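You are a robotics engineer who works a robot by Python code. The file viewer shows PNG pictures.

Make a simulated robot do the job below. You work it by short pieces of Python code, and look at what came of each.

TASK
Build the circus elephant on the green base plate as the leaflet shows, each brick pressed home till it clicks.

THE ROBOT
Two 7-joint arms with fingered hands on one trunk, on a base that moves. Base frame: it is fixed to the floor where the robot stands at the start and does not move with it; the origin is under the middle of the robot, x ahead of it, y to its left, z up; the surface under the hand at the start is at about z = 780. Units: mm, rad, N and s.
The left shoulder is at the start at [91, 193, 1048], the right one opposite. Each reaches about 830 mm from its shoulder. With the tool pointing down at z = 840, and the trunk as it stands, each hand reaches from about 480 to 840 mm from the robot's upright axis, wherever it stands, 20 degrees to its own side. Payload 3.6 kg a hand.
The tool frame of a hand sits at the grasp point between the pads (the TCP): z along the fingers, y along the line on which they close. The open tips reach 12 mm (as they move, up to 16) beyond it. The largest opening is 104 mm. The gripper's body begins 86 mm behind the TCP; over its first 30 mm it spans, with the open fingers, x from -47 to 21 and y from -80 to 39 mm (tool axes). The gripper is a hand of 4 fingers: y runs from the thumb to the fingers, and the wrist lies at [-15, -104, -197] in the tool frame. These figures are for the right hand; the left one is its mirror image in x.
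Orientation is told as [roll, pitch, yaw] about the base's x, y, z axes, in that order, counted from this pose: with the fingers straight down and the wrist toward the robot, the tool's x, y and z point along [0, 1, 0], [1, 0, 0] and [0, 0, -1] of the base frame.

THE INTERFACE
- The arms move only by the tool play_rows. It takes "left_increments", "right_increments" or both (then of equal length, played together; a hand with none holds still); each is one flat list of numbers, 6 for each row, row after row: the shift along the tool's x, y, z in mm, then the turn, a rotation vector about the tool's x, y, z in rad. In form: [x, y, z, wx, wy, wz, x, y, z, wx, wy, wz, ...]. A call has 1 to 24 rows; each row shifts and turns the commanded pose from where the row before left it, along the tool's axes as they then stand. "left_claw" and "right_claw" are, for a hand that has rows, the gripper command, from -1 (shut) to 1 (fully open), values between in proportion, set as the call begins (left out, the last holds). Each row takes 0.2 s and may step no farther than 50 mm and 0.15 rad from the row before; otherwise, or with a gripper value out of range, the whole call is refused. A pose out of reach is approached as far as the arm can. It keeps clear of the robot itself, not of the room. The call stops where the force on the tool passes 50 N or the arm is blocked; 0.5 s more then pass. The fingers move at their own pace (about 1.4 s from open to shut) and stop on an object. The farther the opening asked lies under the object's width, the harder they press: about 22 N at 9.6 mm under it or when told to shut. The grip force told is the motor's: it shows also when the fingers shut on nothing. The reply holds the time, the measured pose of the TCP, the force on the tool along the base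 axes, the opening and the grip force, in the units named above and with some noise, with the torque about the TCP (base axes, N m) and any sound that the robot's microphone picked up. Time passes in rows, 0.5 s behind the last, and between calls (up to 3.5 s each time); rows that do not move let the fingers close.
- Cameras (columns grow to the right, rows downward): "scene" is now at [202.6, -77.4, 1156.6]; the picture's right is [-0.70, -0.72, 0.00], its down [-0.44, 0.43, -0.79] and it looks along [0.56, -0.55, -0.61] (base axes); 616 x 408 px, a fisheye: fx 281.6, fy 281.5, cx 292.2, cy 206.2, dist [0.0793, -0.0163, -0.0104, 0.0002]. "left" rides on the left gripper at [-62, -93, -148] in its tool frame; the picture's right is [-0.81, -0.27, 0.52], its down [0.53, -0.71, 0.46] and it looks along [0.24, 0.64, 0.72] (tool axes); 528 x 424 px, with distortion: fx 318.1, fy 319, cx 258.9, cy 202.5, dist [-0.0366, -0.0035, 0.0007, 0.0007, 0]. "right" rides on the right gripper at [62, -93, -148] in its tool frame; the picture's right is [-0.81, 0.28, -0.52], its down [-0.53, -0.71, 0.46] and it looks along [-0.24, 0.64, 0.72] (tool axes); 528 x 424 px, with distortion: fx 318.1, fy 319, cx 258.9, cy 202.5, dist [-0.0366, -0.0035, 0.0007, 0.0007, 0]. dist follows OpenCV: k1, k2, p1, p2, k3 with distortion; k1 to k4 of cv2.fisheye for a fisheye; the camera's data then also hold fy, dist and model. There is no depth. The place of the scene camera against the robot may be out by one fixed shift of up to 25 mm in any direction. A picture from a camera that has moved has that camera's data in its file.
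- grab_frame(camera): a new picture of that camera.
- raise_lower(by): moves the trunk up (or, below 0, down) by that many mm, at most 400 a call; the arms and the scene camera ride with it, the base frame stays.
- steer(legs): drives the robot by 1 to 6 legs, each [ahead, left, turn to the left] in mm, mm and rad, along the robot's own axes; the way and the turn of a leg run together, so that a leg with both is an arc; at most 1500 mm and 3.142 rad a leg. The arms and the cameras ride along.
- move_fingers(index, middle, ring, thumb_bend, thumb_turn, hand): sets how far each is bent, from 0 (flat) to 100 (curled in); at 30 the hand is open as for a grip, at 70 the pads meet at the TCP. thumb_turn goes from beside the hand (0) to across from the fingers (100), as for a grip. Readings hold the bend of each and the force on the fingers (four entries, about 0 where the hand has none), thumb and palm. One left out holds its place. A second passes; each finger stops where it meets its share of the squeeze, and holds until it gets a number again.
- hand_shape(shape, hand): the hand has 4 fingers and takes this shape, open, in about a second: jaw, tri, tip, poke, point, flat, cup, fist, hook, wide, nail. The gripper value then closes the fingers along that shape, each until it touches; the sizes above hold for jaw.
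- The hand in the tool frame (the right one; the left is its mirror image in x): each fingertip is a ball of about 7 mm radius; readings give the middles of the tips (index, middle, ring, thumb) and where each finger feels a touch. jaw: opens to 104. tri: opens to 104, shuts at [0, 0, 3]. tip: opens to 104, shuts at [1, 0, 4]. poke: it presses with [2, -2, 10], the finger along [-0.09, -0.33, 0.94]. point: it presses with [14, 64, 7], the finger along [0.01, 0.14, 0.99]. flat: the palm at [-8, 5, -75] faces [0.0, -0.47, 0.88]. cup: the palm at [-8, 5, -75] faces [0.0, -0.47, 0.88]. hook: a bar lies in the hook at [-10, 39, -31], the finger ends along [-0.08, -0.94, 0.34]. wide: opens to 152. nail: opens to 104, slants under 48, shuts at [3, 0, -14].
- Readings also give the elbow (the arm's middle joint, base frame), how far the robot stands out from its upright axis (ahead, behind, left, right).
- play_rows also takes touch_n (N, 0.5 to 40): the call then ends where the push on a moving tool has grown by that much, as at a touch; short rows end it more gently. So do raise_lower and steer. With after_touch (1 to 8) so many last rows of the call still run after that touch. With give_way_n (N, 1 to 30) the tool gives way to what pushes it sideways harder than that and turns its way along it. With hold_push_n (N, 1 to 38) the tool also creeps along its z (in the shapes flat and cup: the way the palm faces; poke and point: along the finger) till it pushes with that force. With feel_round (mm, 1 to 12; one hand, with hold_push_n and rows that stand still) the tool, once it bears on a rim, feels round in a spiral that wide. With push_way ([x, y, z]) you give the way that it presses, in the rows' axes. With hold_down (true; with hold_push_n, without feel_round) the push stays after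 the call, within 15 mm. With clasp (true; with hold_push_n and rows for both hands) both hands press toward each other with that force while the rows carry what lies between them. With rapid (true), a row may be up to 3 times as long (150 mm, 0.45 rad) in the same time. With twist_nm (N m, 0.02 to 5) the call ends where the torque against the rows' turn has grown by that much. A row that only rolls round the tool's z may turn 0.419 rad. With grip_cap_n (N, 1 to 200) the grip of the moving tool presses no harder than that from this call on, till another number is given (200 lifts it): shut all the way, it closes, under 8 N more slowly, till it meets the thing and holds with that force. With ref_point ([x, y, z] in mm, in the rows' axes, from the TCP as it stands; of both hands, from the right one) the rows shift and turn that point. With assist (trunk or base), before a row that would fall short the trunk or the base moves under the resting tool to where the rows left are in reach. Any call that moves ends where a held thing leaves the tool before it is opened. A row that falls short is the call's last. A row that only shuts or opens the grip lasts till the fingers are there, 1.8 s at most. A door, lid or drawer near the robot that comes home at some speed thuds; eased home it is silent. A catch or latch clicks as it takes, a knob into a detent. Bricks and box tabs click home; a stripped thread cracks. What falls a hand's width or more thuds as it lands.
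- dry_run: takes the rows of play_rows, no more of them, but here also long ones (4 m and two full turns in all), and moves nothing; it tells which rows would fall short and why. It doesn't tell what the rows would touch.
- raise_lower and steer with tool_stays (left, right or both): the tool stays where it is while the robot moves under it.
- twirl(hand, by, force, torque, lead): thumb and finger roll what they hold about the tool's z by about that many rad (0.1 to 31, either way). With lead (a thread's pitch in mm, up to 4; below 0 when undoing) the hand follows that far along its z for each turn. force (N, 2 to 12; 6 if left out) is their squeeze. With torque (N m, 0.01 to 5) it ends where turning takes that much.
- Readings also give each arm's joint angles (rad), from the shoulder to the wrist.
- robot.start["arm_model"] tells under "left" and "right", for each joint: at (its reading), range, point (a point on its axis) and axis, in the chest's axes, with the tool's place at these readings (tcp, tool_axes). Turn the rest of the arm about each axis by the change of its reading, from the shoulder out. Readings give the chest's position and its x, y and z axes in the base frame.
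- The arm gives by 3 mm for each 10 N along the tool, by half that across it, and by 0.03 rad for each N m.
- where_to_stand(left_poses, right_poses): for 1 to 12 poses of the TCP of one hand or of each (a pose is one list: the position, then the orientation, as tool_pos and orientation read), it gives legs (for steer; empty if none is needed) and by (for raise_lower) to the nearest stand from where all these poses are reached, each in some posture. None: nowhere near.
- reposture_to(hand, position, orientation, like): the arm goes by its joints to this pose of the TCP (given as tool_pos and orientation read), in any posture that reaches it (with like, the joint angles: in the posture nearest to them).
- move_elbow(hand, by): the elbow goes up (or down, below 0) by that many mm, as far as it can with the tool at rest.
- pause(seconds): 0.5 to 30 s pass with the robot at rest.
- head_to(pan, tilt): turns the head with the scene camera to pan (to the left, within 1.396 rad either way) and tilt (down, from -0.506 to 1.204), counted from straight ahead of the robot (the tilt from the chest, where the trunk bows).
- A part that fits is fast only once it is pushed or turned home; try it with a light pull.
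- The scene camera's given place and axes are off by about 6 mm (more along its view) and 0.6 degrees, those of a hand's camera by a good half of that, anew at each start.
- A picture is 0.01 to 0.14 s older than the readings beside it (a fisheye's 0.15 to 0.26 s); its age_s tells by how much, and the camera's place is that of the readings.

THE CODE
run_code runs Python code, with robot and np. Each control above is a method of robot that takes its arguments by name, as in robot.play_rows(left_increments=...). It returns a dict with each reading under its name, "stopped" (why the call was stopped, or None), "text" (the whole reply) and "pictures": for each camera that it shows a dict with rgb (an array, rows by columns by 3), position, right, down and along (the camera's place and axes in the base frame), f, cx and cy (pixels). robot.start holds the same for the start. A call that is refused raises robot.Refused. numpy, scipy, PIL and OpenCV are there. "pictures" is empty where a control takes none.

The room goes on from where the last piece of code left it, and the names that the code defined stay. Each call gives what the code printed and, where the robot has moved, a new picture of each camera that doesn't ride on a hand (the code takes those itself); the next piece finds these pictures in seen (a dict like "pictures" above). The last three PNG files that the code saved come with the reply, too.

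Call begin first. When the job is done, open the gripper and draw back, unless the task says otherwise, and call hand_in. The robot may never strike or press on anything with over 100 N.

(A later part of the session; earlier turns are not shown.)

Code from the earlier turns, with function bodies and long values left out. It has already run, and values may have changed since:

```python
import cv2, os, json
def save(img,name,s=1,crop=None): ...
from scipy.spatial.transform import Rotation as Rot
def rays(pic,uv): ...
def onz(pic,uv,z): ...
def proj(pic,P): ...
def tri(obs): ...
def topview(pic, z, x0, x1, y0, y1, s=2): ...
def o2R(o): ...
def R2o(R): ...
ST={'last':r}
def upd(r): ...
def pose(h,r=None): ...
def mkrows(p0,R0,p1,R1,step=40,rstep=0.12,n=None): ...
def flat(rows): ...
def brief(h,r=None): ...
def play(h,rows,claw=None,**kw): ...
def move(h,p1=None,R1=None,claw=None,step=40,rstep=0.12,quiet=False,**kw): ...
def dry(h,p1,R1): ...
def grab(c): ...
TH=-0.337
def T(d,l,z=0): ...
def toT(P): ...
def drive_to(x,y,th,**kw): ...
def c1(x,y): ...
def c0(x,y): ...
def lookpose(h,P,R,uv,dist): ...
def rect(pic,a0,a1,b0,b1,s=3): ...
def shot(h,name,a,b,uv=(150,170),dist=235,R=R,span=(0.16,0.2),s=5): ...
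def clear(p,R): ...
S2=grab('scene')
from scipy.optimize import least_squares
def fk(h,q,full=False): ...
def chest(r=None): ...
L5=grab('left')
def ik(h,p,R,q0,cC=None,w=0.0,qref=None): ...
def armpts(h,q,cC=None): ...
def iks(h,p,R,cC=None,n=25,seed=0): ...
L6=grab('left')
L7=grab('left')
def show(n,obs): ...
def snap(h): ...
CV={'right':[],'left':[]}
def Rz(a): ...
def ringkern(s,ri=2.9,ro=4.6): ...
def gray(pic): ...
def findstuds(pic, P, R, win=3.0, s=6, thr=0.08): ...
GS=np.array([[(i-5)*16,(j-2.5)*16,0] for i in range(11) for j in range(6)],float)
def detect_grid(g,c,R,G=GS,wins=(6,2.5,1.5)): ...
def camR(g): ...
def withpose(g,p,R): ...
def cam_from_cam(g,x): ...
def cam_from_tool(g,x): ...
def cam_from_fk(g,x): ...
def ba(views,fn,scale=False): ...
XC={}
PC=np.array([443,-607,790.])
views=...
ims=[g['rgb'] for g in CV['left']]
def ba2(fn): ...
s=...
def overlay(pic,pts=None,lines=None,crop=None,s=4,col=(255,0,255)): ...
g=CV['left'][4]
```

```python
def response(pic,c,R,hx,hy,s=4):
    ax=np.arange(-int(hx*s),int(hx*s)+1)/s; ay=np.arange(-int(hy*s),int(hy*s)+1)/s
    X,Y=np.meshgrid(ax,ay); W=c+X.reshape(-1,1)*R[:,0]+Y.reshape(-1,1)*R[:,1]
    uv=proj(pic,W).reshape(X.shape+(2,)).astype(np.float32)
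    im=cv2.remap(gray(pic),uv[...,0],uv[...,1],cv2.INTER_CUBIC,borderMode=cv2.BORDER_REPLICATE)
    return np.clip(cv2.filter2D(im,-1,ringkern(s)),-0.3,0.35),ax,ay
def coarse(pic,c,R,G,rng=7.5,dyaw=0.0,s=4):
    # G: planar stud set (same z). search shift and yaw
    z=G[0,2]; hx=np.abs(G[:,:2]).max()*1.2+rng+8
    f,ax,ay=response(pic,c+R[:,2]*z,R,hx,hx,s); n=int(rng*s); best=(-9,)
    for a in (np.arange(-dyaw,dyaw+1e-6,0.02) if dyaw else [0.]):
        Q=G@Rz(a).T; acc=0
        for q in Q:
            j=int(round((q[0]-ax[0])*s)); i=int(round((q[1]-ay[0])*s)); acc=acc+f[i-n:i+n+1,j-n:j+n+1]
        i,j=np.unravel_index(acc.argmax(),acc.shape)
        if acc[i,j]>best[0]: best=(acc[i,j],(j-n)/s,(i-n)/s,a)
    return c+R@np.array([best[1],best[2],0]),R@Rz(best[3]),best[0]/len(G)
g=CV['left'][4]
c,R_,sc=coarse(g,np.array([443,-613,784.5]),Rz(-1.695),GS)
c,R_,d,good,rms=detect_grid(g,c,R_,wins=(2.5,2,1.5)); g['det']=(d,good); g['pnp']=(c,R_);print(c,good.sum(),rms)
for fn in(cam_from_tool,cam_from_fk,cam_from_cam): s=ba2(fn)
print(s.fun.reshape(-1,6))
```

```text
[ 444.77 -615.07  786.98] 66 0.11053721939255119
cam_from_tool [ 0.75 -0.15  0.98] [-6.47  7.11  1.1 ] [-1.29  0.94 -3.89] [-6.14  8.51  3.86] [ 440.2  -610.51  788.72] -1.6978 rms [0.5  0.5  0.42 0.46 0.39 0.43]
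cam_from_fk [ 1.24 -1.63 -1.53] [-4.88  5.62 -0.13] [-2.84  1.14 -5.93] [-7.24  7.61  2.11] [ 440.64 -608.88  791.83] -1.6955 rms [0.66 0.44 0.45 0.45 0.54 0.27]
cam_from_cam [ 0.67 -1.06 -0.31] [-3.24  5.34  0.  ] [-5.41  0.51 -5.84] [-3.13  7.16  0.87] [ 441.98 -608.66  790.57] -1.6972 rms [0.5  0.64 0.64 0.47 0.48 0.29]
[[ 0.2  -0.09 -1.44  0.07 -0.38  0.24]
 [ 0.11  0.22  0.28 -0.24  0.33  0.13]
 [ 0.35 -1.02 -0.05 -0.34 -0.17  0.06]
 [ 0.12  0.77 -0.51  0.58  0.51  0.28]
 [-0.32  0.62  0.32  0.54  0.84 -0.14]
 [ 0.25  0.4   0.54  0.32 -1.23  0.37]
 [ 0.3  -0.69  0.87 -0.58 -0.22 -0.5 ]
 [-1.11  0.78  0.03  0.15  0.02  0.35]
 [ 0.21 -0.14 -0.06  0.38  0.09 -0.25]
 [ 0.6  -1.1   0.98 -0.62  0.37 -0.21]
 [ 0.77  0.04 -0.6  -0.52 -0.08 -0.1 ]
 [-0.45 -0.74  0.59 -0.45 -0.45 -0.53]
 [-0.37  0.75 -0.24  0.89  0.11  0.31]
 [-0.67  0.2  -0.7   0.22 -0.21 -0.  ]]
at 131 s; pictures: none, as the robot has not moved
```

```python
s=ba2(cam_from_tool); XT={'right':s.x[:6],'left':s.x[6:12]}; PLX=s.x[12:16].copy()
def cal(g): return cam_from_tool(g,XT[g['h']])
def look(h): return cal(snap(h))
HS=3.6
def brick(nx,ny,H=19.2,slope=False,hs=None,lip=4.0):
    hs=hs or HS
    a=nx*8-0.1;b=ny*8-0.1
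    prof=[(-a,0),(a,0),(a,H),(-a,H)] if not slope else [(-a,0),(a,0),(a,lip),(0,H),(-a,H)]   # slope falls toward +x
    n=len(prof); V=np.array([[x,-b,z] for x,z in prof]+[[x,b,z] for x,z in prof],float)
    F=[list(range(n)),list(range(2*n-1,n-1,-1))]+[[i,i+n,(i+1)%n+n,(i+1)%n] for i in range(n)]
    cen=V.mean(0);N=[]
    for f in F:
        nn=np.cross(V[f[1]]-V[f[0]],V[f[2]]-V[f[1]]);nn/=np.linalg.norm(nn)
        N.append(nn if nn@(V[f[0]]-cen)>0 else -nn)
    E={}
    for k,f in enumerate(F):
        for i in range(len(f)): E.setdefault(tuple(sorted((f[i],f[(i+1)%len(f)]))),[]).append(k)
    S=np.array([[(i-(nx-1)/2)*16,(j-(ny-1)/2)*16,H+hs] for i in range(1 if slope else nx) for j in range(ny)],float)
    return dict(V=V,F=F,N=np.array(N),E=E,S=S,H=H,nx=nx,ny=ny)
def visedges(m,c,R,cam):
    cl=R.T@(cam-c); vis=[(cl-m['V'][f[0]])@n/np.linalg.norm(cl) for f,n in zip(m['F'],m['N'])]
    out=[]
    for (i,j),(f1,f2) in m['E'].items():
        a,b=sorted((vis[f1],vis[f2]))
        if b>0.0: out.append((i,j,a<=0,a,b))
    return out
def colmask(rgb,col):
    r,g,b=[rgb[...,i].astype(np.float32) for i in range(3)]; s=r+g+b+12
    if col=='blue': return (b-r)/s
    if col=='red': return (r-2*g+0.0*b)/s+0.1
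    if col=='green': return (g-r)/s
    if col=='orange': return (r-1.6*g)/s+0.12-b/s*0.5
    if col=='yellow': return (g-2.2*b)/s+0.1
    if col=='pink': return (r+b-2*g)/s
    if col=='white': return (b-r)/s+0.17
def samp(im,uv): 
    return cv2.remap(im,uv[...,0].astype(np.float32),uv[...,1].astype(np.float32),cv2.INTER_CUBIC,borderMode=cv2.BORDER_REPLICATE)
def rgbf(pic):
    if '_f' not in pic: pic['_f']=pic['rgb'].astype(np.float32)
    return pic['_f']
CTHR=dict(blue=0.05,red=0.15,green=0.06,orange=0.08,yellow=0.1,pink=0.08,white=0.11)
def edgeobs(pic,m,c,R,col,w,mask=None):
    P=[];Tn=[];sil=[]
    for i,j,isil,a,b in visedges(m,c,R,pic['position']):
        A,B=m['V'][i],m['V'][j];L=np.linalg.norm(B-A)
        if L<5: continue
        for t in np.arange(1.5,L-1.4,1.5)/L: P.append(A+(B-A)*t);Tn.append((B-A)/L);sil.append(isil)
    P=np.array(P);Tn=np.array(Tn);sil=np.array(sil)
    u=proj(pic,c+P@R.T);t=proj(pic,c+(P+Tn*0.5)@R.T)-u;t/=np.linalg.norm(t,axis=1,keepdims=True);n=np.stack([-t[:,1],t[:,0]],1)
    uc=proj(pic,c+R@m['V'].mean(0))[0]; n*=np.sign(((u-uc)*n).sum(1))[:,None]
    ks=np.arange(-w-2,w+2.01,0.25); im=rgbf(pic)
    pr=sum(samp(im,u[:,None]+n[:,None]*ks[None,:,None]+t[:,None]*o) for o in(-1,0,1))/3
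    gr=np.linalg.norm(pr[:,4:]-pr[:,:-4],axis=2); kk=ks[2:-2]
    cm=colmask(pr,col); ins=cm[:,:-12];outs=cm[:,12:]   # 1.5 px either side
    gr=gr[:,4:-4];kk=kk[4:-4]
    okc=np.where(sil[:,None],(ins>CTHR[col]*0.6)&(ins-outs>0.03),(ins>CTHR[col]*0.6)&(outs>CTHR[col]*0.6))
    sc=gr*okc*np.exp(-0.5*(kk/(w*0.9))**2)
    k=sc.argmax(1);ar=np.arange(len(k));k=np.clip(k,1,len(kk)-2)
    g0,g1,g2=gr[ar,k-1],gr[ar,k],gr[ar,k+1]
    good=(sc[ar,k]>2.5)&(g1>=g0*0.985)&(g1>=g2*0.985)&(u[:,0]>4)&(u[:,0]<523)&(u[:,1]>4)&(u[:,1]<419)
    off=kk[k]+0.25*np.clip(0.5*(g0-g2)/np.minimum(g0-2*g1+g2,-1e-6),-1,1)
    q=u+n*off[:,None]
    if mask is not None: good&=~mask(pic,q,c+P@R.T)
    return P[good],q[good],n[good],np.clip(g1[good]/20,0.2,1)
def fit(pics,m,c,R,col,dof='xyzw',ws=(5,3,2,1.5),prior=None,mask=None,studs=True,verbose=True):
    c=np.array(c,float); idx=['xyzuvw'.index(k) for k in dof]; cP,RP=c.copy(),R.copy()
    for w in ws:
        obs=[]
        for pic in pics:
            e=edgeobs(pic,m,c,R,col,w,mask)
            d=findstuds(pic,c+m['S']@R.T,R,win=min(3.5,max(1.2,w*0.8)),thr=0.1) if studs and (pic['position']-c)@R[:,2]>0.3*np.linalg.norm(pic['position']-c) else np.full((len(m['S']),3),np.nan)
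            ok=~np.isnan(d[:,0])
            if ok.any():
                ok[ok]&=np.mean([colmask(samp(rgbf(pic),d[None,ok,:2]+o),col)[0] for o in([4,0],[-4,0],[0,4],[0,-4])],0)>CTHR[col]*0.8
                if mask is not None and ok.any(): ok[ok]&=~mask(pic,d[ok,:2],c+m['S'][ok]@R.T)
            obs.append((e,m['S'][ok],d[ok,:2]))
        def ap(x):
            y=np.zeros(6);y[idx]=x; return c+y[:3],Rot.from_rotvec(y[3:]/20).as_matrix()@R
        def f(x):
            c2,R2=ap(x);res=[]
            for pic,((P,q,n,wt),S,d) in zip(pics,obs):
                if len(P): res.append(((proj(pic,c2+P@R2.T)-q)*n).sum(1)*wt)
                if len(S): res+=[(proj(pic,c2+S@R2.T)-d).ravel()]*4
            pr=prior or (20,1.0)
            res.append(np.r_[(c2-cP)/pr[0],Rot.from_matrix(R2@RP.T).as_rotvec()/pr[1]]*0.3)
            return np.concatenate(res)
        s=least_squares(f,np.zeros(len(idx)),loss='cauchy',f_scale=max(0.3,w*0.2)); c,R=ap(s.x)
    try: sd=np.sqrt(np.diag(np.linalg.inv(s.jac.T@s.jac)))*0.5
    except Exception: sd=np.full(len(idx),np.nan)
    info=dict(ne=[len(o[0][0]) for o in obs],ns=[len(o[1]) for o in obs],med=float(np.median(np.abs(s.fun))),sd=sd,obs=obs)
    if verbose: print('fit',c,'rpy',Rot.from_matrix(R).as_euler('xyz').round(3).tolist(),info['ne'],info['ns'],'med %.2f'%info['med'],'sd',sd)
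    return c,R,info
def wire(pic,m,c,R):
    L=[]
    for i,j,*_ in visedges(m,c,R,pic['position']): L.append(proj(pic,c+np.linspace(m['V'][i],m['V'][j],4)@R.T))
    an=np.linspace(0,2*np.pi,17); ci=np.stack([np.cos(an),np.sin(an),0*an],1)*4.7
    for q in m['S']: L.append(proj(pic,c+(q+ci)@R.T))
    return L
def viewfit(pics,m,c,R,size=480,pad=22,info=None):
    ims=[]
    for k,pic in enumerate(pics):
        L=wire(pic,m,c,R);A=np.vstack(L);ce=(A.min(0)+A.max(0))/2;hw=int((A.max(0)-A.min(0)).max()/2+pad)
        ce=np.clip(ce,hw,np.array([528,424])-hw).astype(int)
        a=overlay(pic,None,L,(ce[0]-hw,ce[1]-hw,ce[0]+hw,ce[1]+hw),s=max(2,int(round(size/2/hw))),col=(255,255,0))
        ims.append(cv2.resize(a,(size,size),interpolation=cv2.INTER_AREA))
    return np.hstack(ims)
ZT=779.0
m26=brick(6,2); pics=[cal(CV['left'][i]) for i in(2,6)]
u=[(1453-1056,93),(1551-1056,76)]
a=onz(pics[0],[(404,103),(494,76)],ZT+23);print(a)
save(np.hstack([overlay(pics[0],crop=(380,40,528,130),s=5),overlay(pics[1],crop=(360,70,508,160),s=5)]),'a.png')
```

```text
cam_from_tool [ 0.75 -0.15  0.98] [-6.47  7.11  1.1 ] [-1.29  0.94 -3.89] [-6.14  8.51  3.86] [ 440.2  -610.51  788.72] -1.6978 rms [0.5  0.5  0.42 0.46 0.39 0.43]
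[[ 386.33 -740.67  802.  ]
 [ 310.07 -728.81  802.  ]]
at 131 s; pictures: a.png
```

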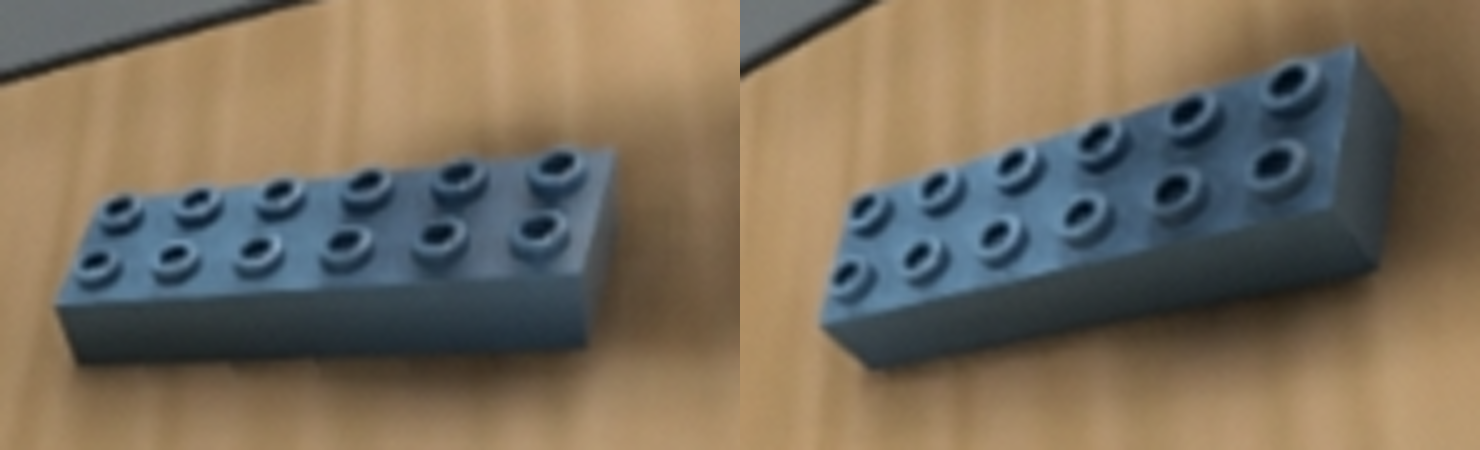

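```python
CTHR['blue']=-0.07
a=onz(pics[0],[(399.5,93.5),(492,73)],ZT+23); c26=a.mean(0);c26[2]=ZT; y26=np.arctan2(*(a[0]-a[1])[[1,0]])-np.arctan2(16,80)*0
b=onz(pics[0],[(399.5,93.5),(488,86)],ZT+23); y26=np.arctan2(*(b[0]-b[1])[[1,0]])
pics=[cal(CV['left'][2]),cal(CV['left'][6]),cal(CV['right'][0]),cal(CV['right'][4])]
for hs in(3.2,3.6,4.0,4.5):
    m26=brick(6,2,hs=hs)
    for pic in pics[:2]: c,R_,info=fit([pic],m26,c26,Rz(y26),'blue',dof='xyzw')
c,R_,info=fit(pics,brick(6,2),c26,Rz(y26),'blue',dof='xyzw')
save(viewfit(pics[:3],brick(6,2),c,R_),'a.png')
```

```text
fit [ 348.19 -751.21  775.48] rpy [0.0, 0.0, -0.52] [225] [0] med 0.10 sd [0.12 0.47 0.43 0.06]
fit [ 349.84 -752.11  776.28] rpy [0.0, 0.0, -0.516] [217] [0] med 0.11 sd [0.08 0.44 0.45 0.05]
fit [ 348.3  -750.87  775.91] rpy [0.0, 0.0, -0.519] [218] [8] med 0.12 sd [0.12 0.47 0.43 0.06]
fit [ 349.87 -751.81  776.69] rpy [0.0, 0.0, -0.516] [220] [6] med 0.15 sd [0.08 0.44 0.43 0.05]
fit [ 348.37 -750.53  776.25] rpy [0.0, 0.0, -0.52] [227] [12] med 0.12 sd [0.11 0.46 0.42 0.05]
fit [ 349.8  -750.9   777.66] rpy [0.0, 0.0, -0.517] [211] [12] med 0.13 sd [0.07 0.49 0.49 0.04]
fit [ 348.32 -750.77  775.88] rpy [0.0, 0.0, -0.521] [229] [12] med 0.10 sd [0.1  0.41 0.37 0.05]
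fit [ 349.81 -751.37  777.  ] rpy [0.0, 0.0, -0.517] [222] [12] med 0.11 sd [0.06 0.38 0.37 0.04]
fit [ 350.1  -749.36  778.5 ] rpy [0.0, 0.0, -0.515] [90, 182, 207, 46] [0, 0, 11, 0] med 0.17 sd [0.05 0.13 0.18 0.03]
at 131 s; pictures: a.png
```

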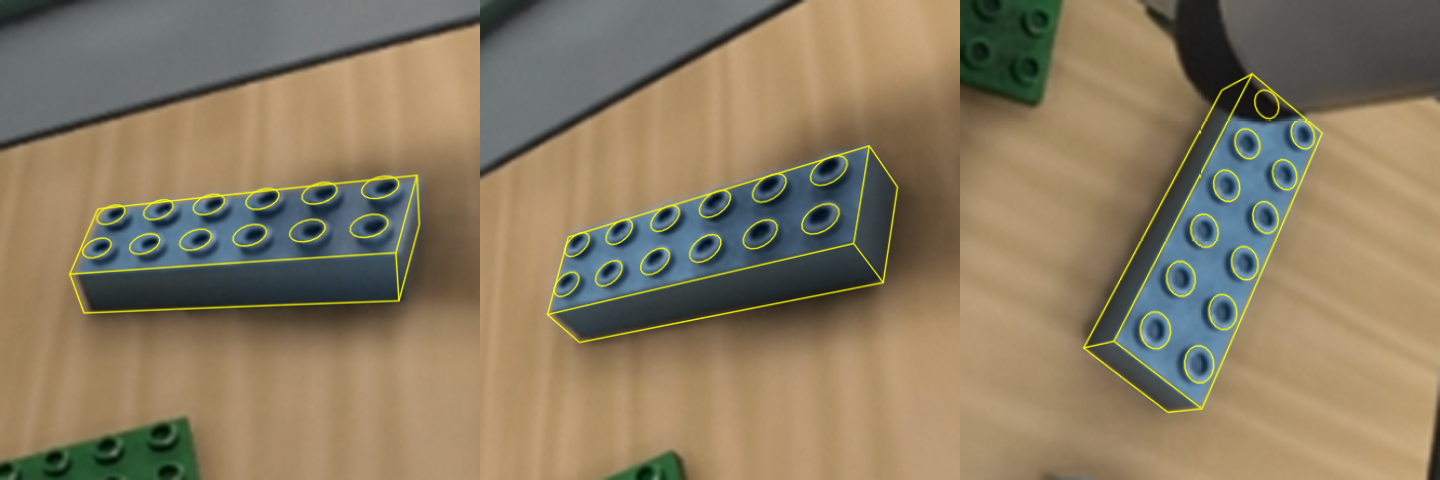

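```python
HS=4.5; ZT=778.0
Rl=o2R([0.2,-0.3,TH-0.8]); 
move('left',T(120,-400,960),Rl)
move('right',T(130,-640,880),o2R([0,0,TH+0.2]))
r=upd(robot.hand_shape(shape='tri',hand='right')); print(r['right_fingertips'],r['right_width'],r['right_bend'])
ims=[]
for cl in (0.0,-0.4):
    r=play('right',[[0]*6]*3,claw=cl); print(cl,r['right_fingertips'],r['right_width'],r['right_bend'])
    ims.append(np.hstack([grab('left')['rgb'],grab('right')['rgb']]))
save(np.vstack(ims),'a.png',1.4)
```

```text
left t 132.7 pos [447.6, -431.3, 961.1] o [0.196, -0.301, -1.136] F [0.6, 0.1, -0.7] M [-0.04, 0.01, -0.02] w 0.0 g 0.0 stopped None []
right t 134.8 pos [381.7, -662.3, 881.3] o [0.005, 0.0, -0.144] F [-0.1, -1.2, -0.6] M [-0.01, 0.02, 0.06] w 0.0 g 0.0 stopped None []
[[8.8, 55.1, 4.9], [-9.6, 54.8, 5.2], [-25.5, -7.5, -56.0], [2.6, -56.5, 3.6]] 98.3 [32.0, 33.0, 95.0, 32.0, 96.0]
0.0 [[9.1, 32.6, 3.6], [-8.4, 32.4, 3.9], [-25.1, -7.9, -55.1], [-0.3, -33.7, 2.9]] 51.0 [50.0, 50.0, 95.0, 52.0, 100.0]
-0.4 [[8.9, 22.6, 4.4], [-9.0, 21.8, 4.1], [-25.1, -7.9, -55.1], [0.2, -22.6, 2.7]] 30.3 [58.0, 58.0, 95.0, 58.0, 100.0]
at 139 s; pictures: scene, a.png
```

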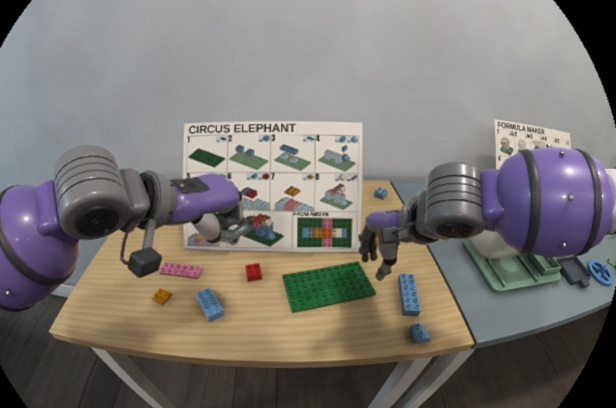

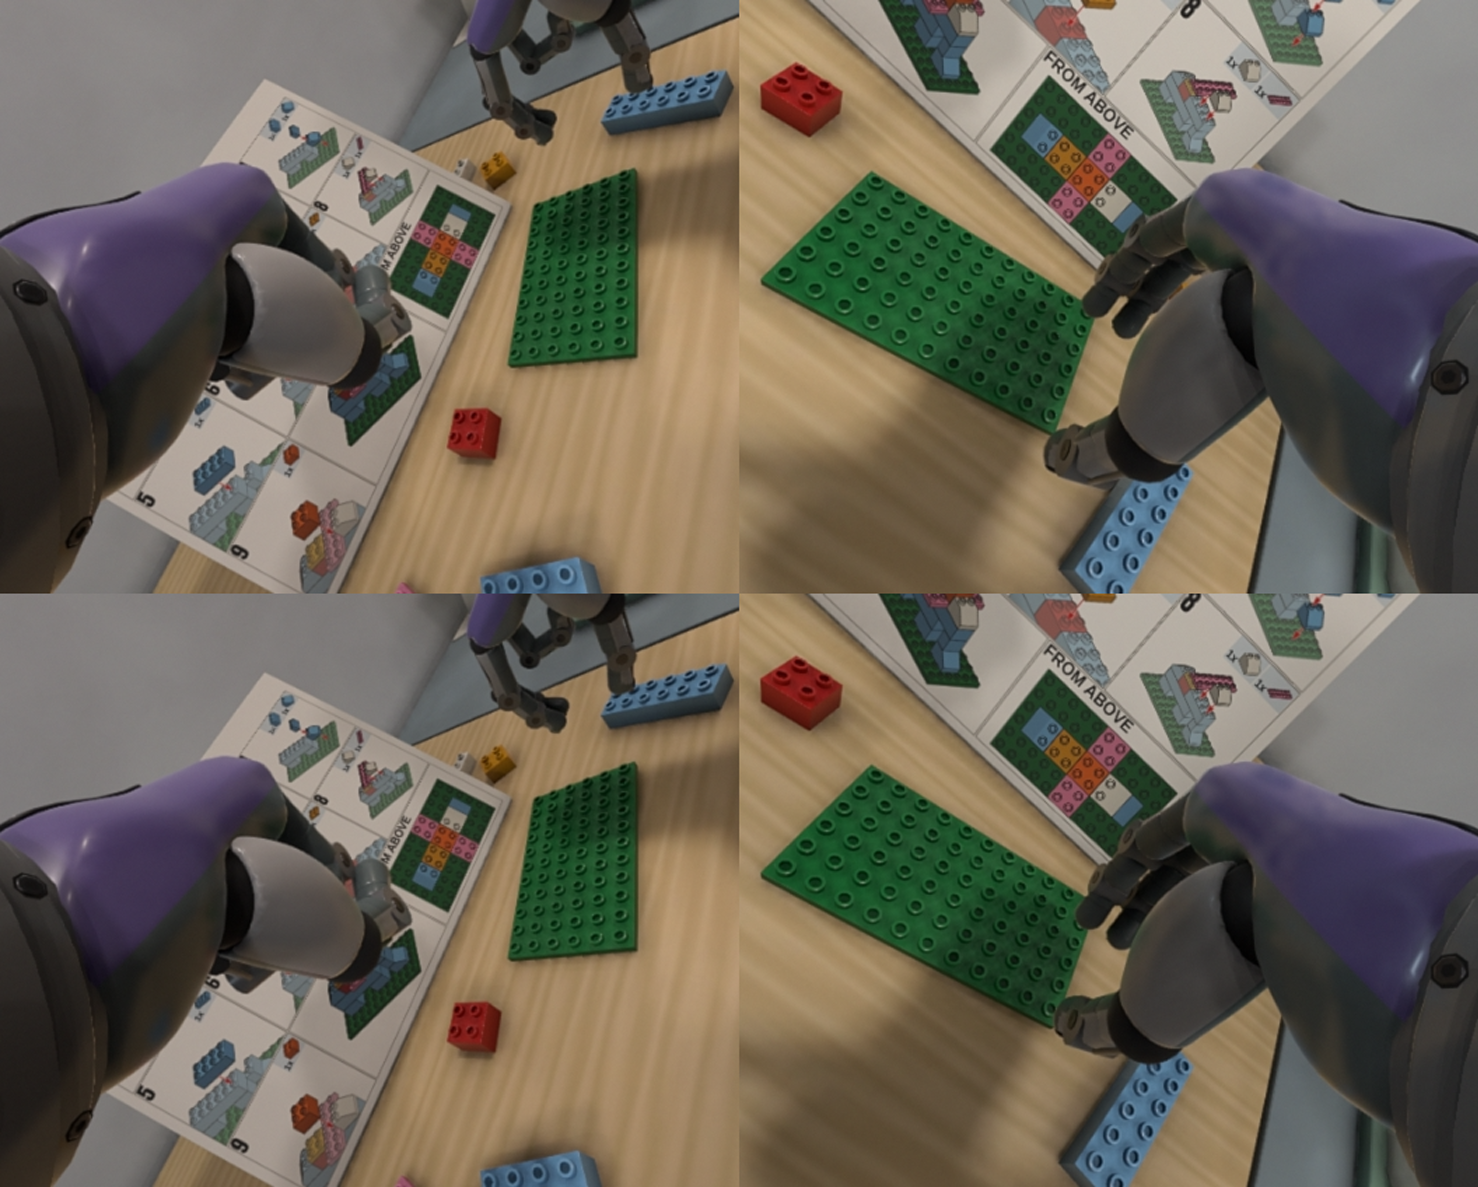

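```python
def tipsW(h,r=None):
    r=r or ST['last']; p_,R_=pose(h,r); return p_+np.array(r[h+'_fingertips'])@R_.T
def circles(pic,P,rad=7):
    L=[];an=np.linspace(0,2*np.pi,25)
    for p in P:
        d=p-pic['position'];d/=np.linalg.norm(d);a=np.cross(d,[0.1,0.2,1]);a/=np.linalg.norm(a);b=np.cross(d,a)
        L.append(proj(pic,p+rad*(np.outer(np.cos(an),a)+np.outer(np.sin(an),b))))
    return L
gr=look('right');gl=look('left')
tw=tipsW('right')[[0,1,3]]
a=overlay(gr,None,circles(gr,tw),(200,170,360,350),5); b=overlay(gl,None,circles(gl,tw),(320,0,480,180),5)
save(np.hstack([a,b]),'a.png')
m22=brick(2,2)
def initfit(pic,m,uv,col,z=None,yaws=None,rng=9):
    z=ZT if z is None else z
    c=onz(pic,[uv],z+m['S'][0,2])[0]-np.array([0,0,m['S'][0,2]])
    best=None
    for y in (np.arange(0,np.pi,0.12) if yaws is None else yaws):
        cc=c-Rz(y)@(m['S'].mean(0)*[1,1,0])
        c2,R2,sc=coarse(pic,cc,Rz(y),m['S'],rng=rng,dyaw=0.06)
        if best is None or sc>best[2]: best=(c2,R2,sc)
    return best
c,R_,sc=initfit(gr,m22,(45,62),'red');print(c,sc)
cR,RR,info=fit([gr],m22,c,R_,'red',dof='xyw'); fit([gl],m22,cR,RR,'red',dof='xyw')
save(viewfit([gr,gl],m22,cR,RR),'b.png')
```

```text
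[ 523.56 -474.21  778.  ] 0.35
fit [ 523.98 -473.79  778.  ] rpy [0.0, 0.0, -0.109] [114] [4] med 0.15 sd [0.11 0.08 0.15]
fit [ 521.62 -473.56  778.  ] rpy [0.0, 0.0, -0.117] [122] [4] med 0.11 sd [0.12 0.09 0.15]
at 140 s; pictures: scene, a.png, b.png
```

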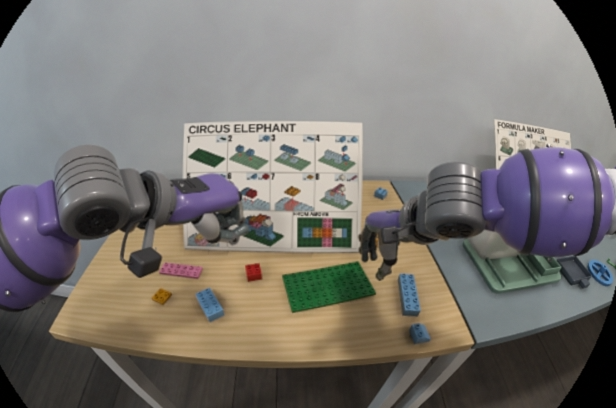

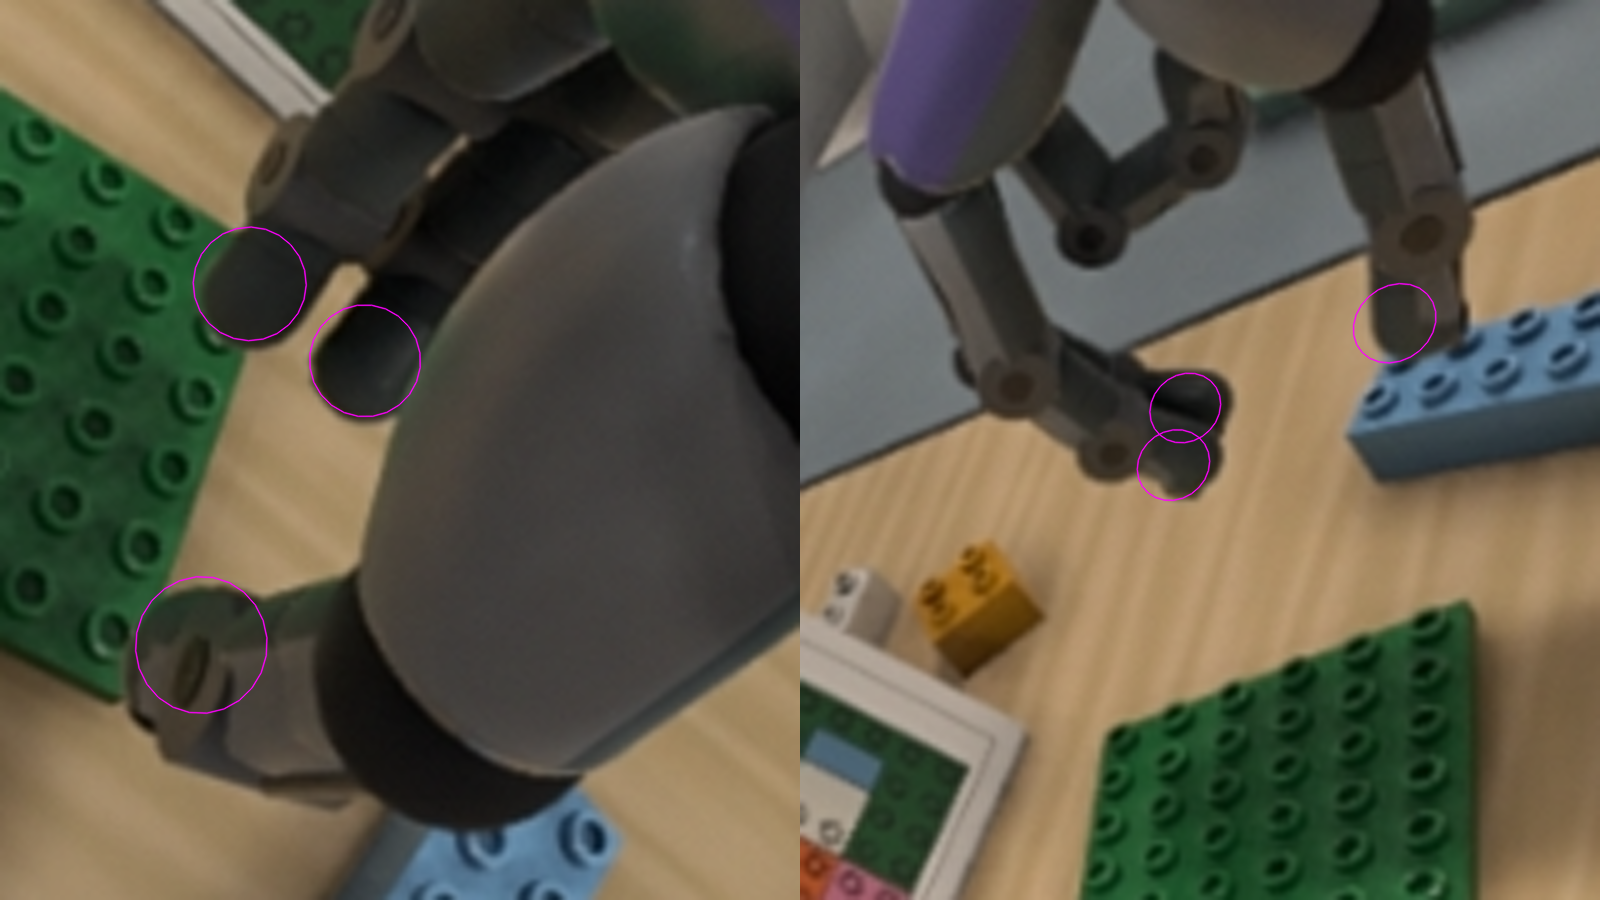

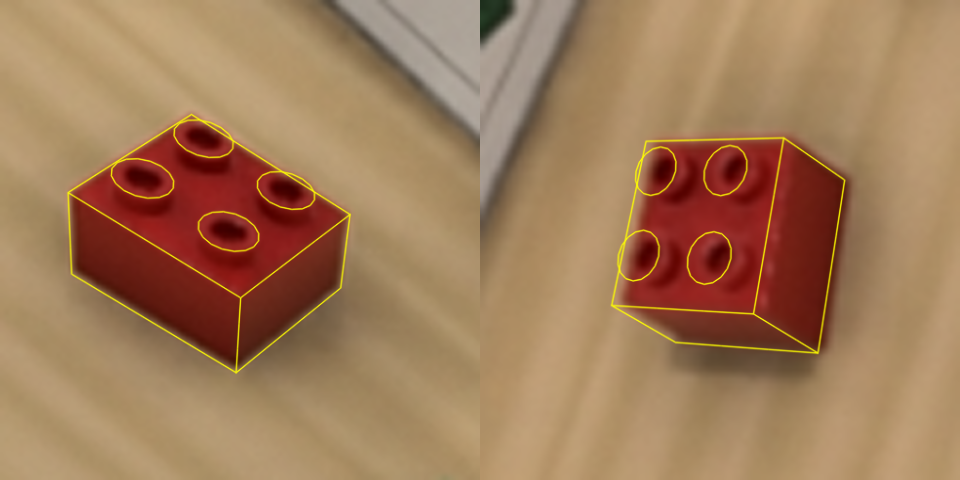

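```python
L7['h']='left'; L6['h']='left'
msl=brick(2,2,slope=True); m12=brick(1,2); m24=brick(4,2); mp22=brick(2,2,H=6.4); mp26=brick(6,2,H=6.4); m26=brick(6,2)
MAP={};ims=[]
def loc(name,pic,m,uv,col,full=False,ws=(3,2,1.5)):
    c,R_,sc=initfit(pic,m,uv,col,rng=5)
    cands=[(c,R_)]
    if full:
        c2=c+2*R_@(m['S'].mean(0)*[1,1,0]); cands.append((c2,R_@Rz(np.pi)))
    res=[fit([pic],m,c,R_,col,dof='xyw',ws=ws,verbose=False) for c,R_ in cands]
    c,R_,info=max(res,key=lambda t:sum(t[2]['ne']))
    y=np.arctan2(R_[1,0],R_[0,0]); MAP[name]=(c,y); print(name,c,toT(c),'yaw',round(y,3),'relTH',round(y-TH,3),info['ne'],info['ns'],round(info['med'],2))
    ims.append(viewfit([pic],m,c,R_,size=300,pad=12)); return c,R_
r3=cal(CV['right'][3]); r6=cal(CV['right'][6]); l0=cal(CV['left'][0]); l5=cal(CV['left'][5])
loc('b22far',r6,m22,(435,86),'blue')
loc('white',r3,msl,(264,102),'white',True)
loc('y22',r3,m22,(256,132),'yellow')
loc('slopeA',r6,msl,(188,343),'blue',True)
loc('b24',l5,m24,(238,361),'blue')
loc('pink',l5,mp26,(134,355),'pink')
loc('yplate',l0,mp22,(140,389),'yellow')
L7c=cam_from_cam(L7,np.array([-5.41,0.51,-5.84,-.00313,.00716,.00087]))
loc('b22',L7c,m22,(329.5,160),'blue')
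loc('red24',L7c,m24,(329,194),'red')
loc('slopeB',L7c,msl,(331,277),'blue',True)
loc('b12',L7c,m12,(357,318),'blue')
while len(ims)<12: ims.append(ims[0]*0)
save(np.vstack([np.hstack(ims[i:i+4]) for i in(0,4,8)]),'a.png')
```

```text
b22far [ 694.34 -908.61  778.  ] [ 510.36 -769.12  778.  ] yaw 2.12 relTH 2.457 [47] [2] 0.09
white [ 579.52 -822.12  778.  ] [ 373.4  -725.46  778.  ] yaw -0.28 relTH 0.057 [50] [0] 0.07
y22 [ 520.04 -786.81  778.  ] [ 305.59 -711.8   778.  ] yaw 0.33 relTH 0.667 [133] [4] 0.12
slopeA [ 263.95 -715.58  778.  ] [  40.35 -729.26  778.  ] yaw -1.849 relTH -1.512 [107] [2] 0.11
b24 [ 456.36 -380.55  778.  ] [ 111.16 -349.45  778.  ] yaw 1.188 relTH 1.525 [21] [2] 0.08
pink [ 578.29 -323.45  778.  ] [ 207.36 -255.24  778.  ] yaw 1.133 relTH 1.47 [35] [6] 0.17
yplate [ 508.48 -283.03  778.  ] [ 128.11 -240.18  778.  ] yaw 0.416 relTH 0.753 [18] [1] 0.16
b22 [ 809.14 -678.52  778.  ] [ 542.63 -514.01  778.  ] yaw 1.5 relTH 1.837 [51] [3] 0.15
red24 [ 851.8  -607.91  778.  ] [ 559.54 -433.27  778.  ] yaw 2.458 relTH 2.795 [197] [1] 0.16
slopeB [ 918.69 -463.52  778.  ] [ 574.92 -274.88  778.  ] yaw -2.206 relTH -1.869 [116] [2] 0.15
b12 [ 917.19 -381.4   778.  ] [ 546.35 -197.87  778.  ] yaw 1.665 relTH 2.002 [93] [2] 0.08
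at 140 s; pictures: a.png
```

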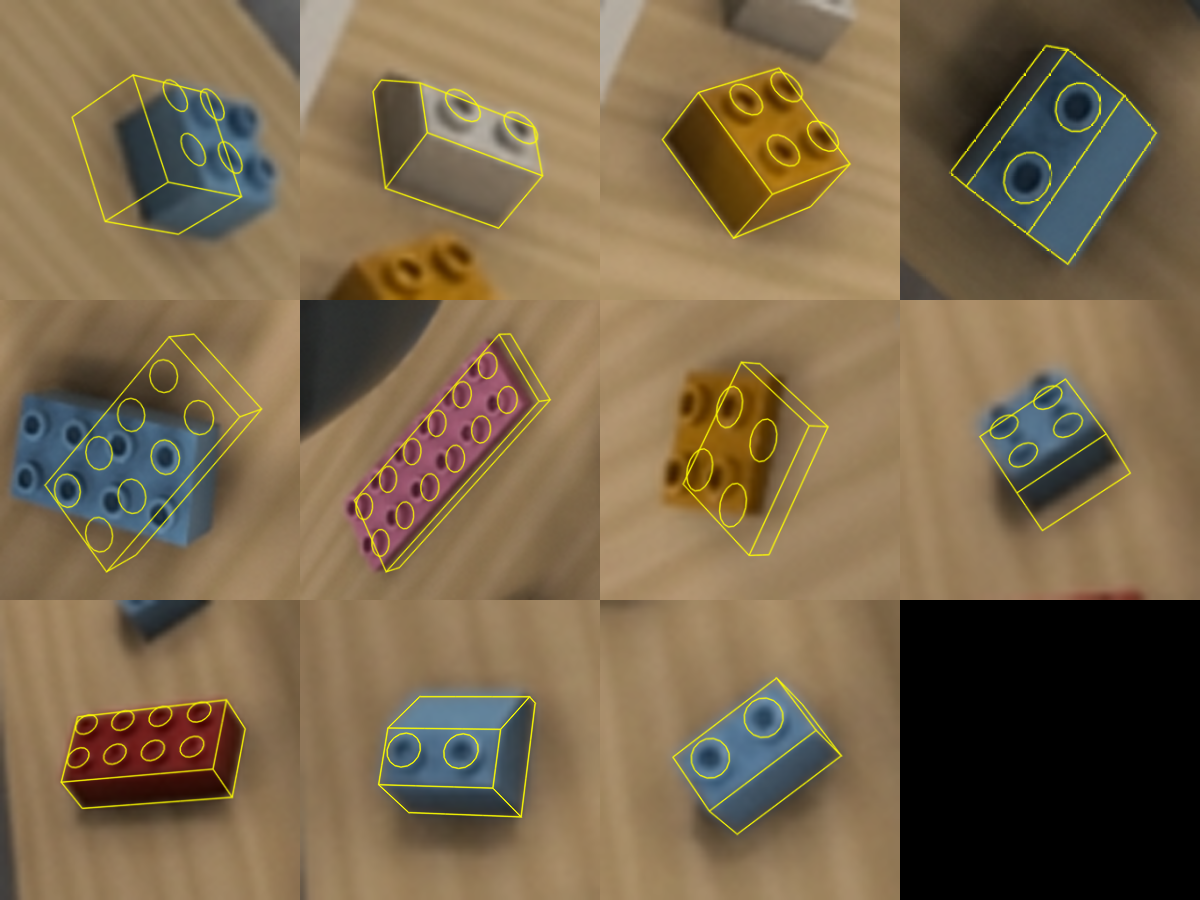

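```python
SEG=dict(blue=-0.04,red=0.2,orange=0.1,yellow=0.13,pink=0.08,white=0.09,green=0.05)
def segment(pic,uv,col):
    M=(cv2.GaussianBlur(colmask(pic['rgb'],col),(0,0),0.6)>SEG[col]).astype(np.uint8)
    M=cv2.morphologyEx(M,cv2.MORPH_CLOSE,np.ones((3,3),np.uint8))
    n,lab=cv2.connectedComponents(M); ys,xs=np.nonzero(M); k=np.argmin((xs-uv[0])**2+(ys-uv[1])**2)
    return (lab==lab[ys[k],xs[k]]).astype(np.uint8)
AN=np.linspace(0,2*np.pi,8,endpoint=False);CI=np.stack([np.cos(AN),np.sin(AN),0*AN],1)*4.7
def hullpts(m): return np.vstack([m['V']]+[q+CI*0.9-[0,0,0.7] for q in m['S']])
def silinit(pic,m,uv,col,z=None):
    z=ZT if z is None else z
    M=segment(pic,uv,col); ys,xs=np.nonzero(M)
    H=cv2.convexHull(np.stack([xs,ys],1).astype(np.float32))[:,0]
    an=np.linspace(0,2*np.pi,36,endpoint=False);D=np.stack([np.cos(an),np.sin(an)]); sup=(H@D).max(0)+0.4
    c0=onz(pic,[(xs.mean(),ys.mean())],z+m['H']/2)[0]; HP=hullpts(m); out=[]
    for y in np.arange(0,2*np.pi,0.4):
        f=lambda x:(proj(pic,np.array([x[0],x[1],z])+HP@Rz(x[2]).T)@D).max(0)-sup
        s=least_squares(f,[c0[0],c0[1],y],x_scale=[1,1,.05],max_nfev=15); out.append((s.cost,s.x))
    out.sort(key=lambda t:t[0]); x=out[0][1]
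    return np.array([x[0],x[1],z]),Rz(x[2]),np.sqrt(out[0][0]*2/36)
def loc(name,pic,m,uv,col,ws=(2.5,2,1.5),dof='xyw'):
    c,R_,sc=silinit(pic,m,uv,col)
    c,R_,info=fit([pic],m,c,R_,col,dof=dof,ws=ws,verbose=False)
    y=np.arctan2(R_[1,0],R_[0,0]); MAP[name]=(c,y); print(name,c,toT(c),'yaw',round(y,3),'relTH',round(y-TH,3),info['ne'],info['ns'],round(info['med'],2),'sil %.2f'%sc)
    ims.append(viewfit([pic],m,c,R_,size=300,pad=12)); return c,R_
ims=[]
loc('b22far',r6,m22,(435,86),'blue')
loc('white',r3,msl,(264,102),'white')
loc('b24',l5,m24,(238,361),'blue')
loc('pink',l5,mp26,(134,355),'pink')
loc('yplate',l0,mp22,(140,389),'yellow')
loc('b22',L7c,m22,(329.5,160),'blue')
loc('slopeB',L7c,msl,(331,277),'blue')
loc('b22far2',L7c,m22,(324,93),'blue')
save(np.vstack([np.hstack(ims[i:i+4]) for i in(0,4)]),'a.png')
Sa=seen['scene']
save(np.hstack([overlay(S2,crop=(430,100,570,280),s=4),overlay(L5,crop=(270,120,410,300),s=4)]),'b.png')
```

```text
b22far [ 702.91 -922.92  778.  ] [ 523.18 -779.79  778.  ] yaw 2.069 relTH 2.406 [130] [4] 0.2 sil 0.46
white [ 584.92 -834.39  778.  ] [ 382.56 -735.26  778.  ] yaw -0.589 relTH -0.252 [21] [0] 0.13 sil 4.47
b24 [ 467.19 -371.05  778.  ] [ 118.24 -336.9   778.  ] yaw -2.883 relTH -2.546 [182] [8] 0.09 sil 0.82
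pink [ 584.36 -319.26  778.  ] [ 211.69 -249.28  778.  ] yaw 1.131 relTH 1.468 [213] [12] 0.12 sil 0.65
yplate [ 518.54 -275.57  778.  ] [ 135.13 -229.82  778.  ] yaw -0.72 relTH -0.383 [91] [4] 0.13 sil 1.64
b22 [ 807.94 -685.68  778.  ] [ 543.86 -521.17  778.  ] yaw 1.478 relTH 1.815 [104] [2] 0.14 sil 1.01
slopeB [ 918.72 -463.46  778.  ] [ 574.93 -274.81  778.  ] yaw -2.202 relTH -1.865 [110] [2] 0.13 sil 0.32
b22far2 [1128.26 -790.74  778.  ] [ 880.9 -514.4  778. ] yaw -0.362 relTH -0.025 [14] [0] 0.01 sil 245.46
at 140 s; pictures: a.png, b.png
```

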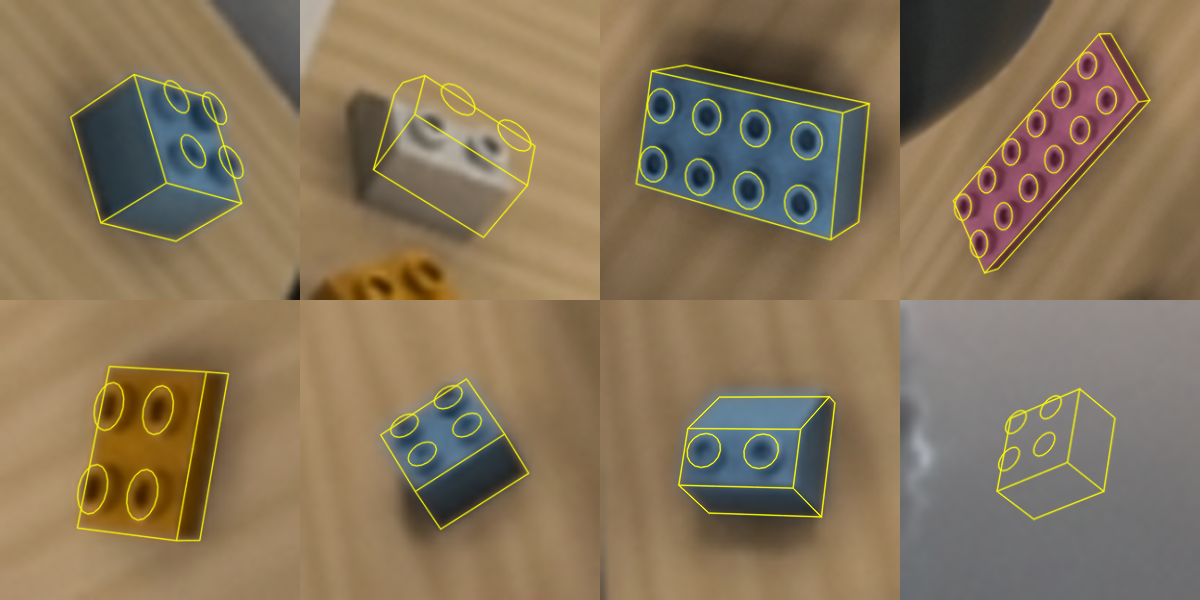

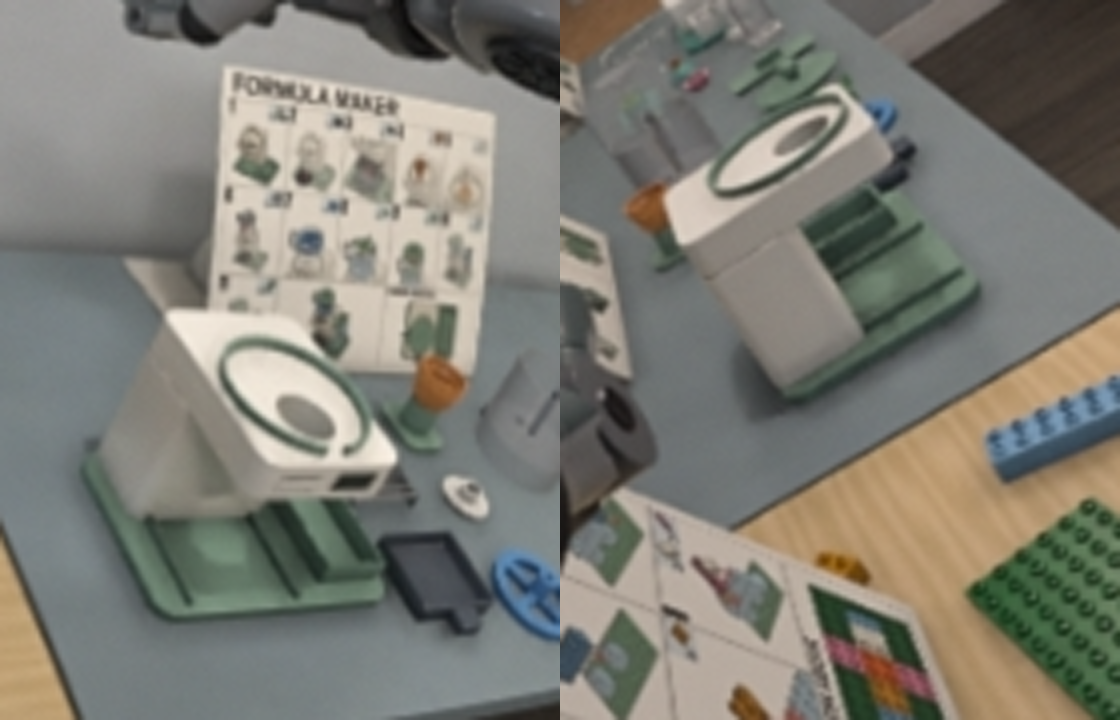

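```python
r=upd(robot.head_to(pan=0,tilt=1.2)); S6=grab('scene')
save(S6['rgb'],'a.png',2)
print(r['robot x, y, heading'],toT(list(r['robot x, y, heading'][:2])+[0]),toT(S6['position']))
pp=T(523,-780,795); Rg=o2R([0,0,TH+0.835])
w=robot.where_to_stand(right_poses=[list(map(float,pp))+[0,0,TH+0.835],list(map(float,pp+[0,0,100]))+[0,0,TH+0.835]]); print(w['text'])
S2c=dict(S2);S2c['position']=S2['position']+[0,0,20]
L5['h']='left';L5c=cam_from_cam(L5,np.array([-5.41,0.51,-5.84,-.00313,.00716,.00087]))
show('fm back-left top',[(S2c,(471.75,177.5)),(L5c,(296,171))]);show('fm front-left top',[(S2c,(492.5,217.5)),(L5c,(349.5,155))])
```

```text
[-96.8, -343.0, -0.343] [-423.3  -496.92    0.  ] [-249.43 -495.97 1166.4 ]
legs: [[375.0, 0.0, 0.0]]
by: 0.0
fm back-left top [ 272.49 -946.62  977.73] [11.7, 11.7]
fm front-left top [ 119.52 -948.57  940.64] [2.9, 2.9]
at 141 s; pictures: scene, a.png
```

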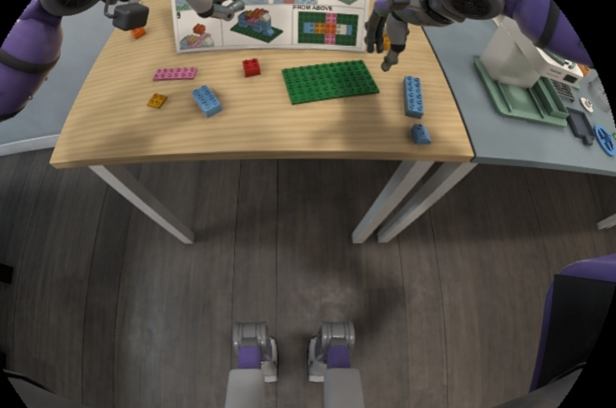

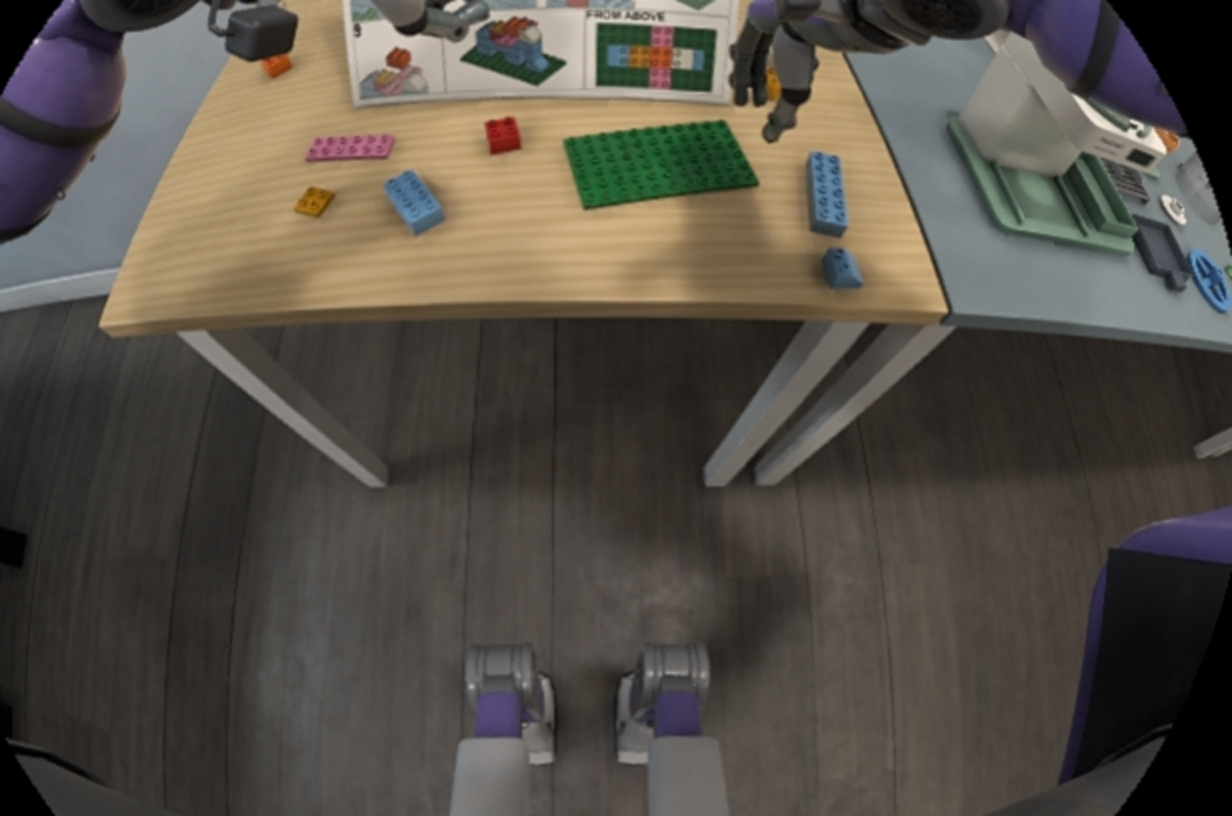

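```python
print([toT(onz(S6,[(250,322)],z)[0]) for z in (350,450)])
move('left',T(-100,-120,980),o2R([0,0,TH-0.9]))
Rl=o2R([0,-0.2,TH-1.75]); pp=T(-230,-170,980)
d=dry('left',pp,Rl)
if 'every row' in d['text']:
    move('left',pp,Rl)
Lb=look('left'); save(Lb['rgb'],'a.png',2)
```

```text
[array([-277.02, -377.47,  350.  ]), array([-273.64, -391.99,  450.  ])]
left t 144.2 pos [334.4, -93.0, 980.7] o [-0.002, 0.003, -1.234] F [0.2, -1.1, 0.4] M [0.0, 0.04, -0.01] w 0.0 g 0.0 stopped None []
every row is in reach
left fingertips at the last pose, as now bent (base frame): [[198.0, -83.0, 1035.0], [211.0, -88.0, 1033.0], [226.0, -93.0, 1039.0], [170.0, -101.0, 1002.0]]
left t 146.2 pos [194.4, -100.7, 979.6] o [0.005, -0.197, -2.09] F [-0.4, 0.4, -0.7] M [0.02, 0.02, 0.01] w 0.0 g 0.1 stopped None []
at 147 s; pictures: scene, a.png
```

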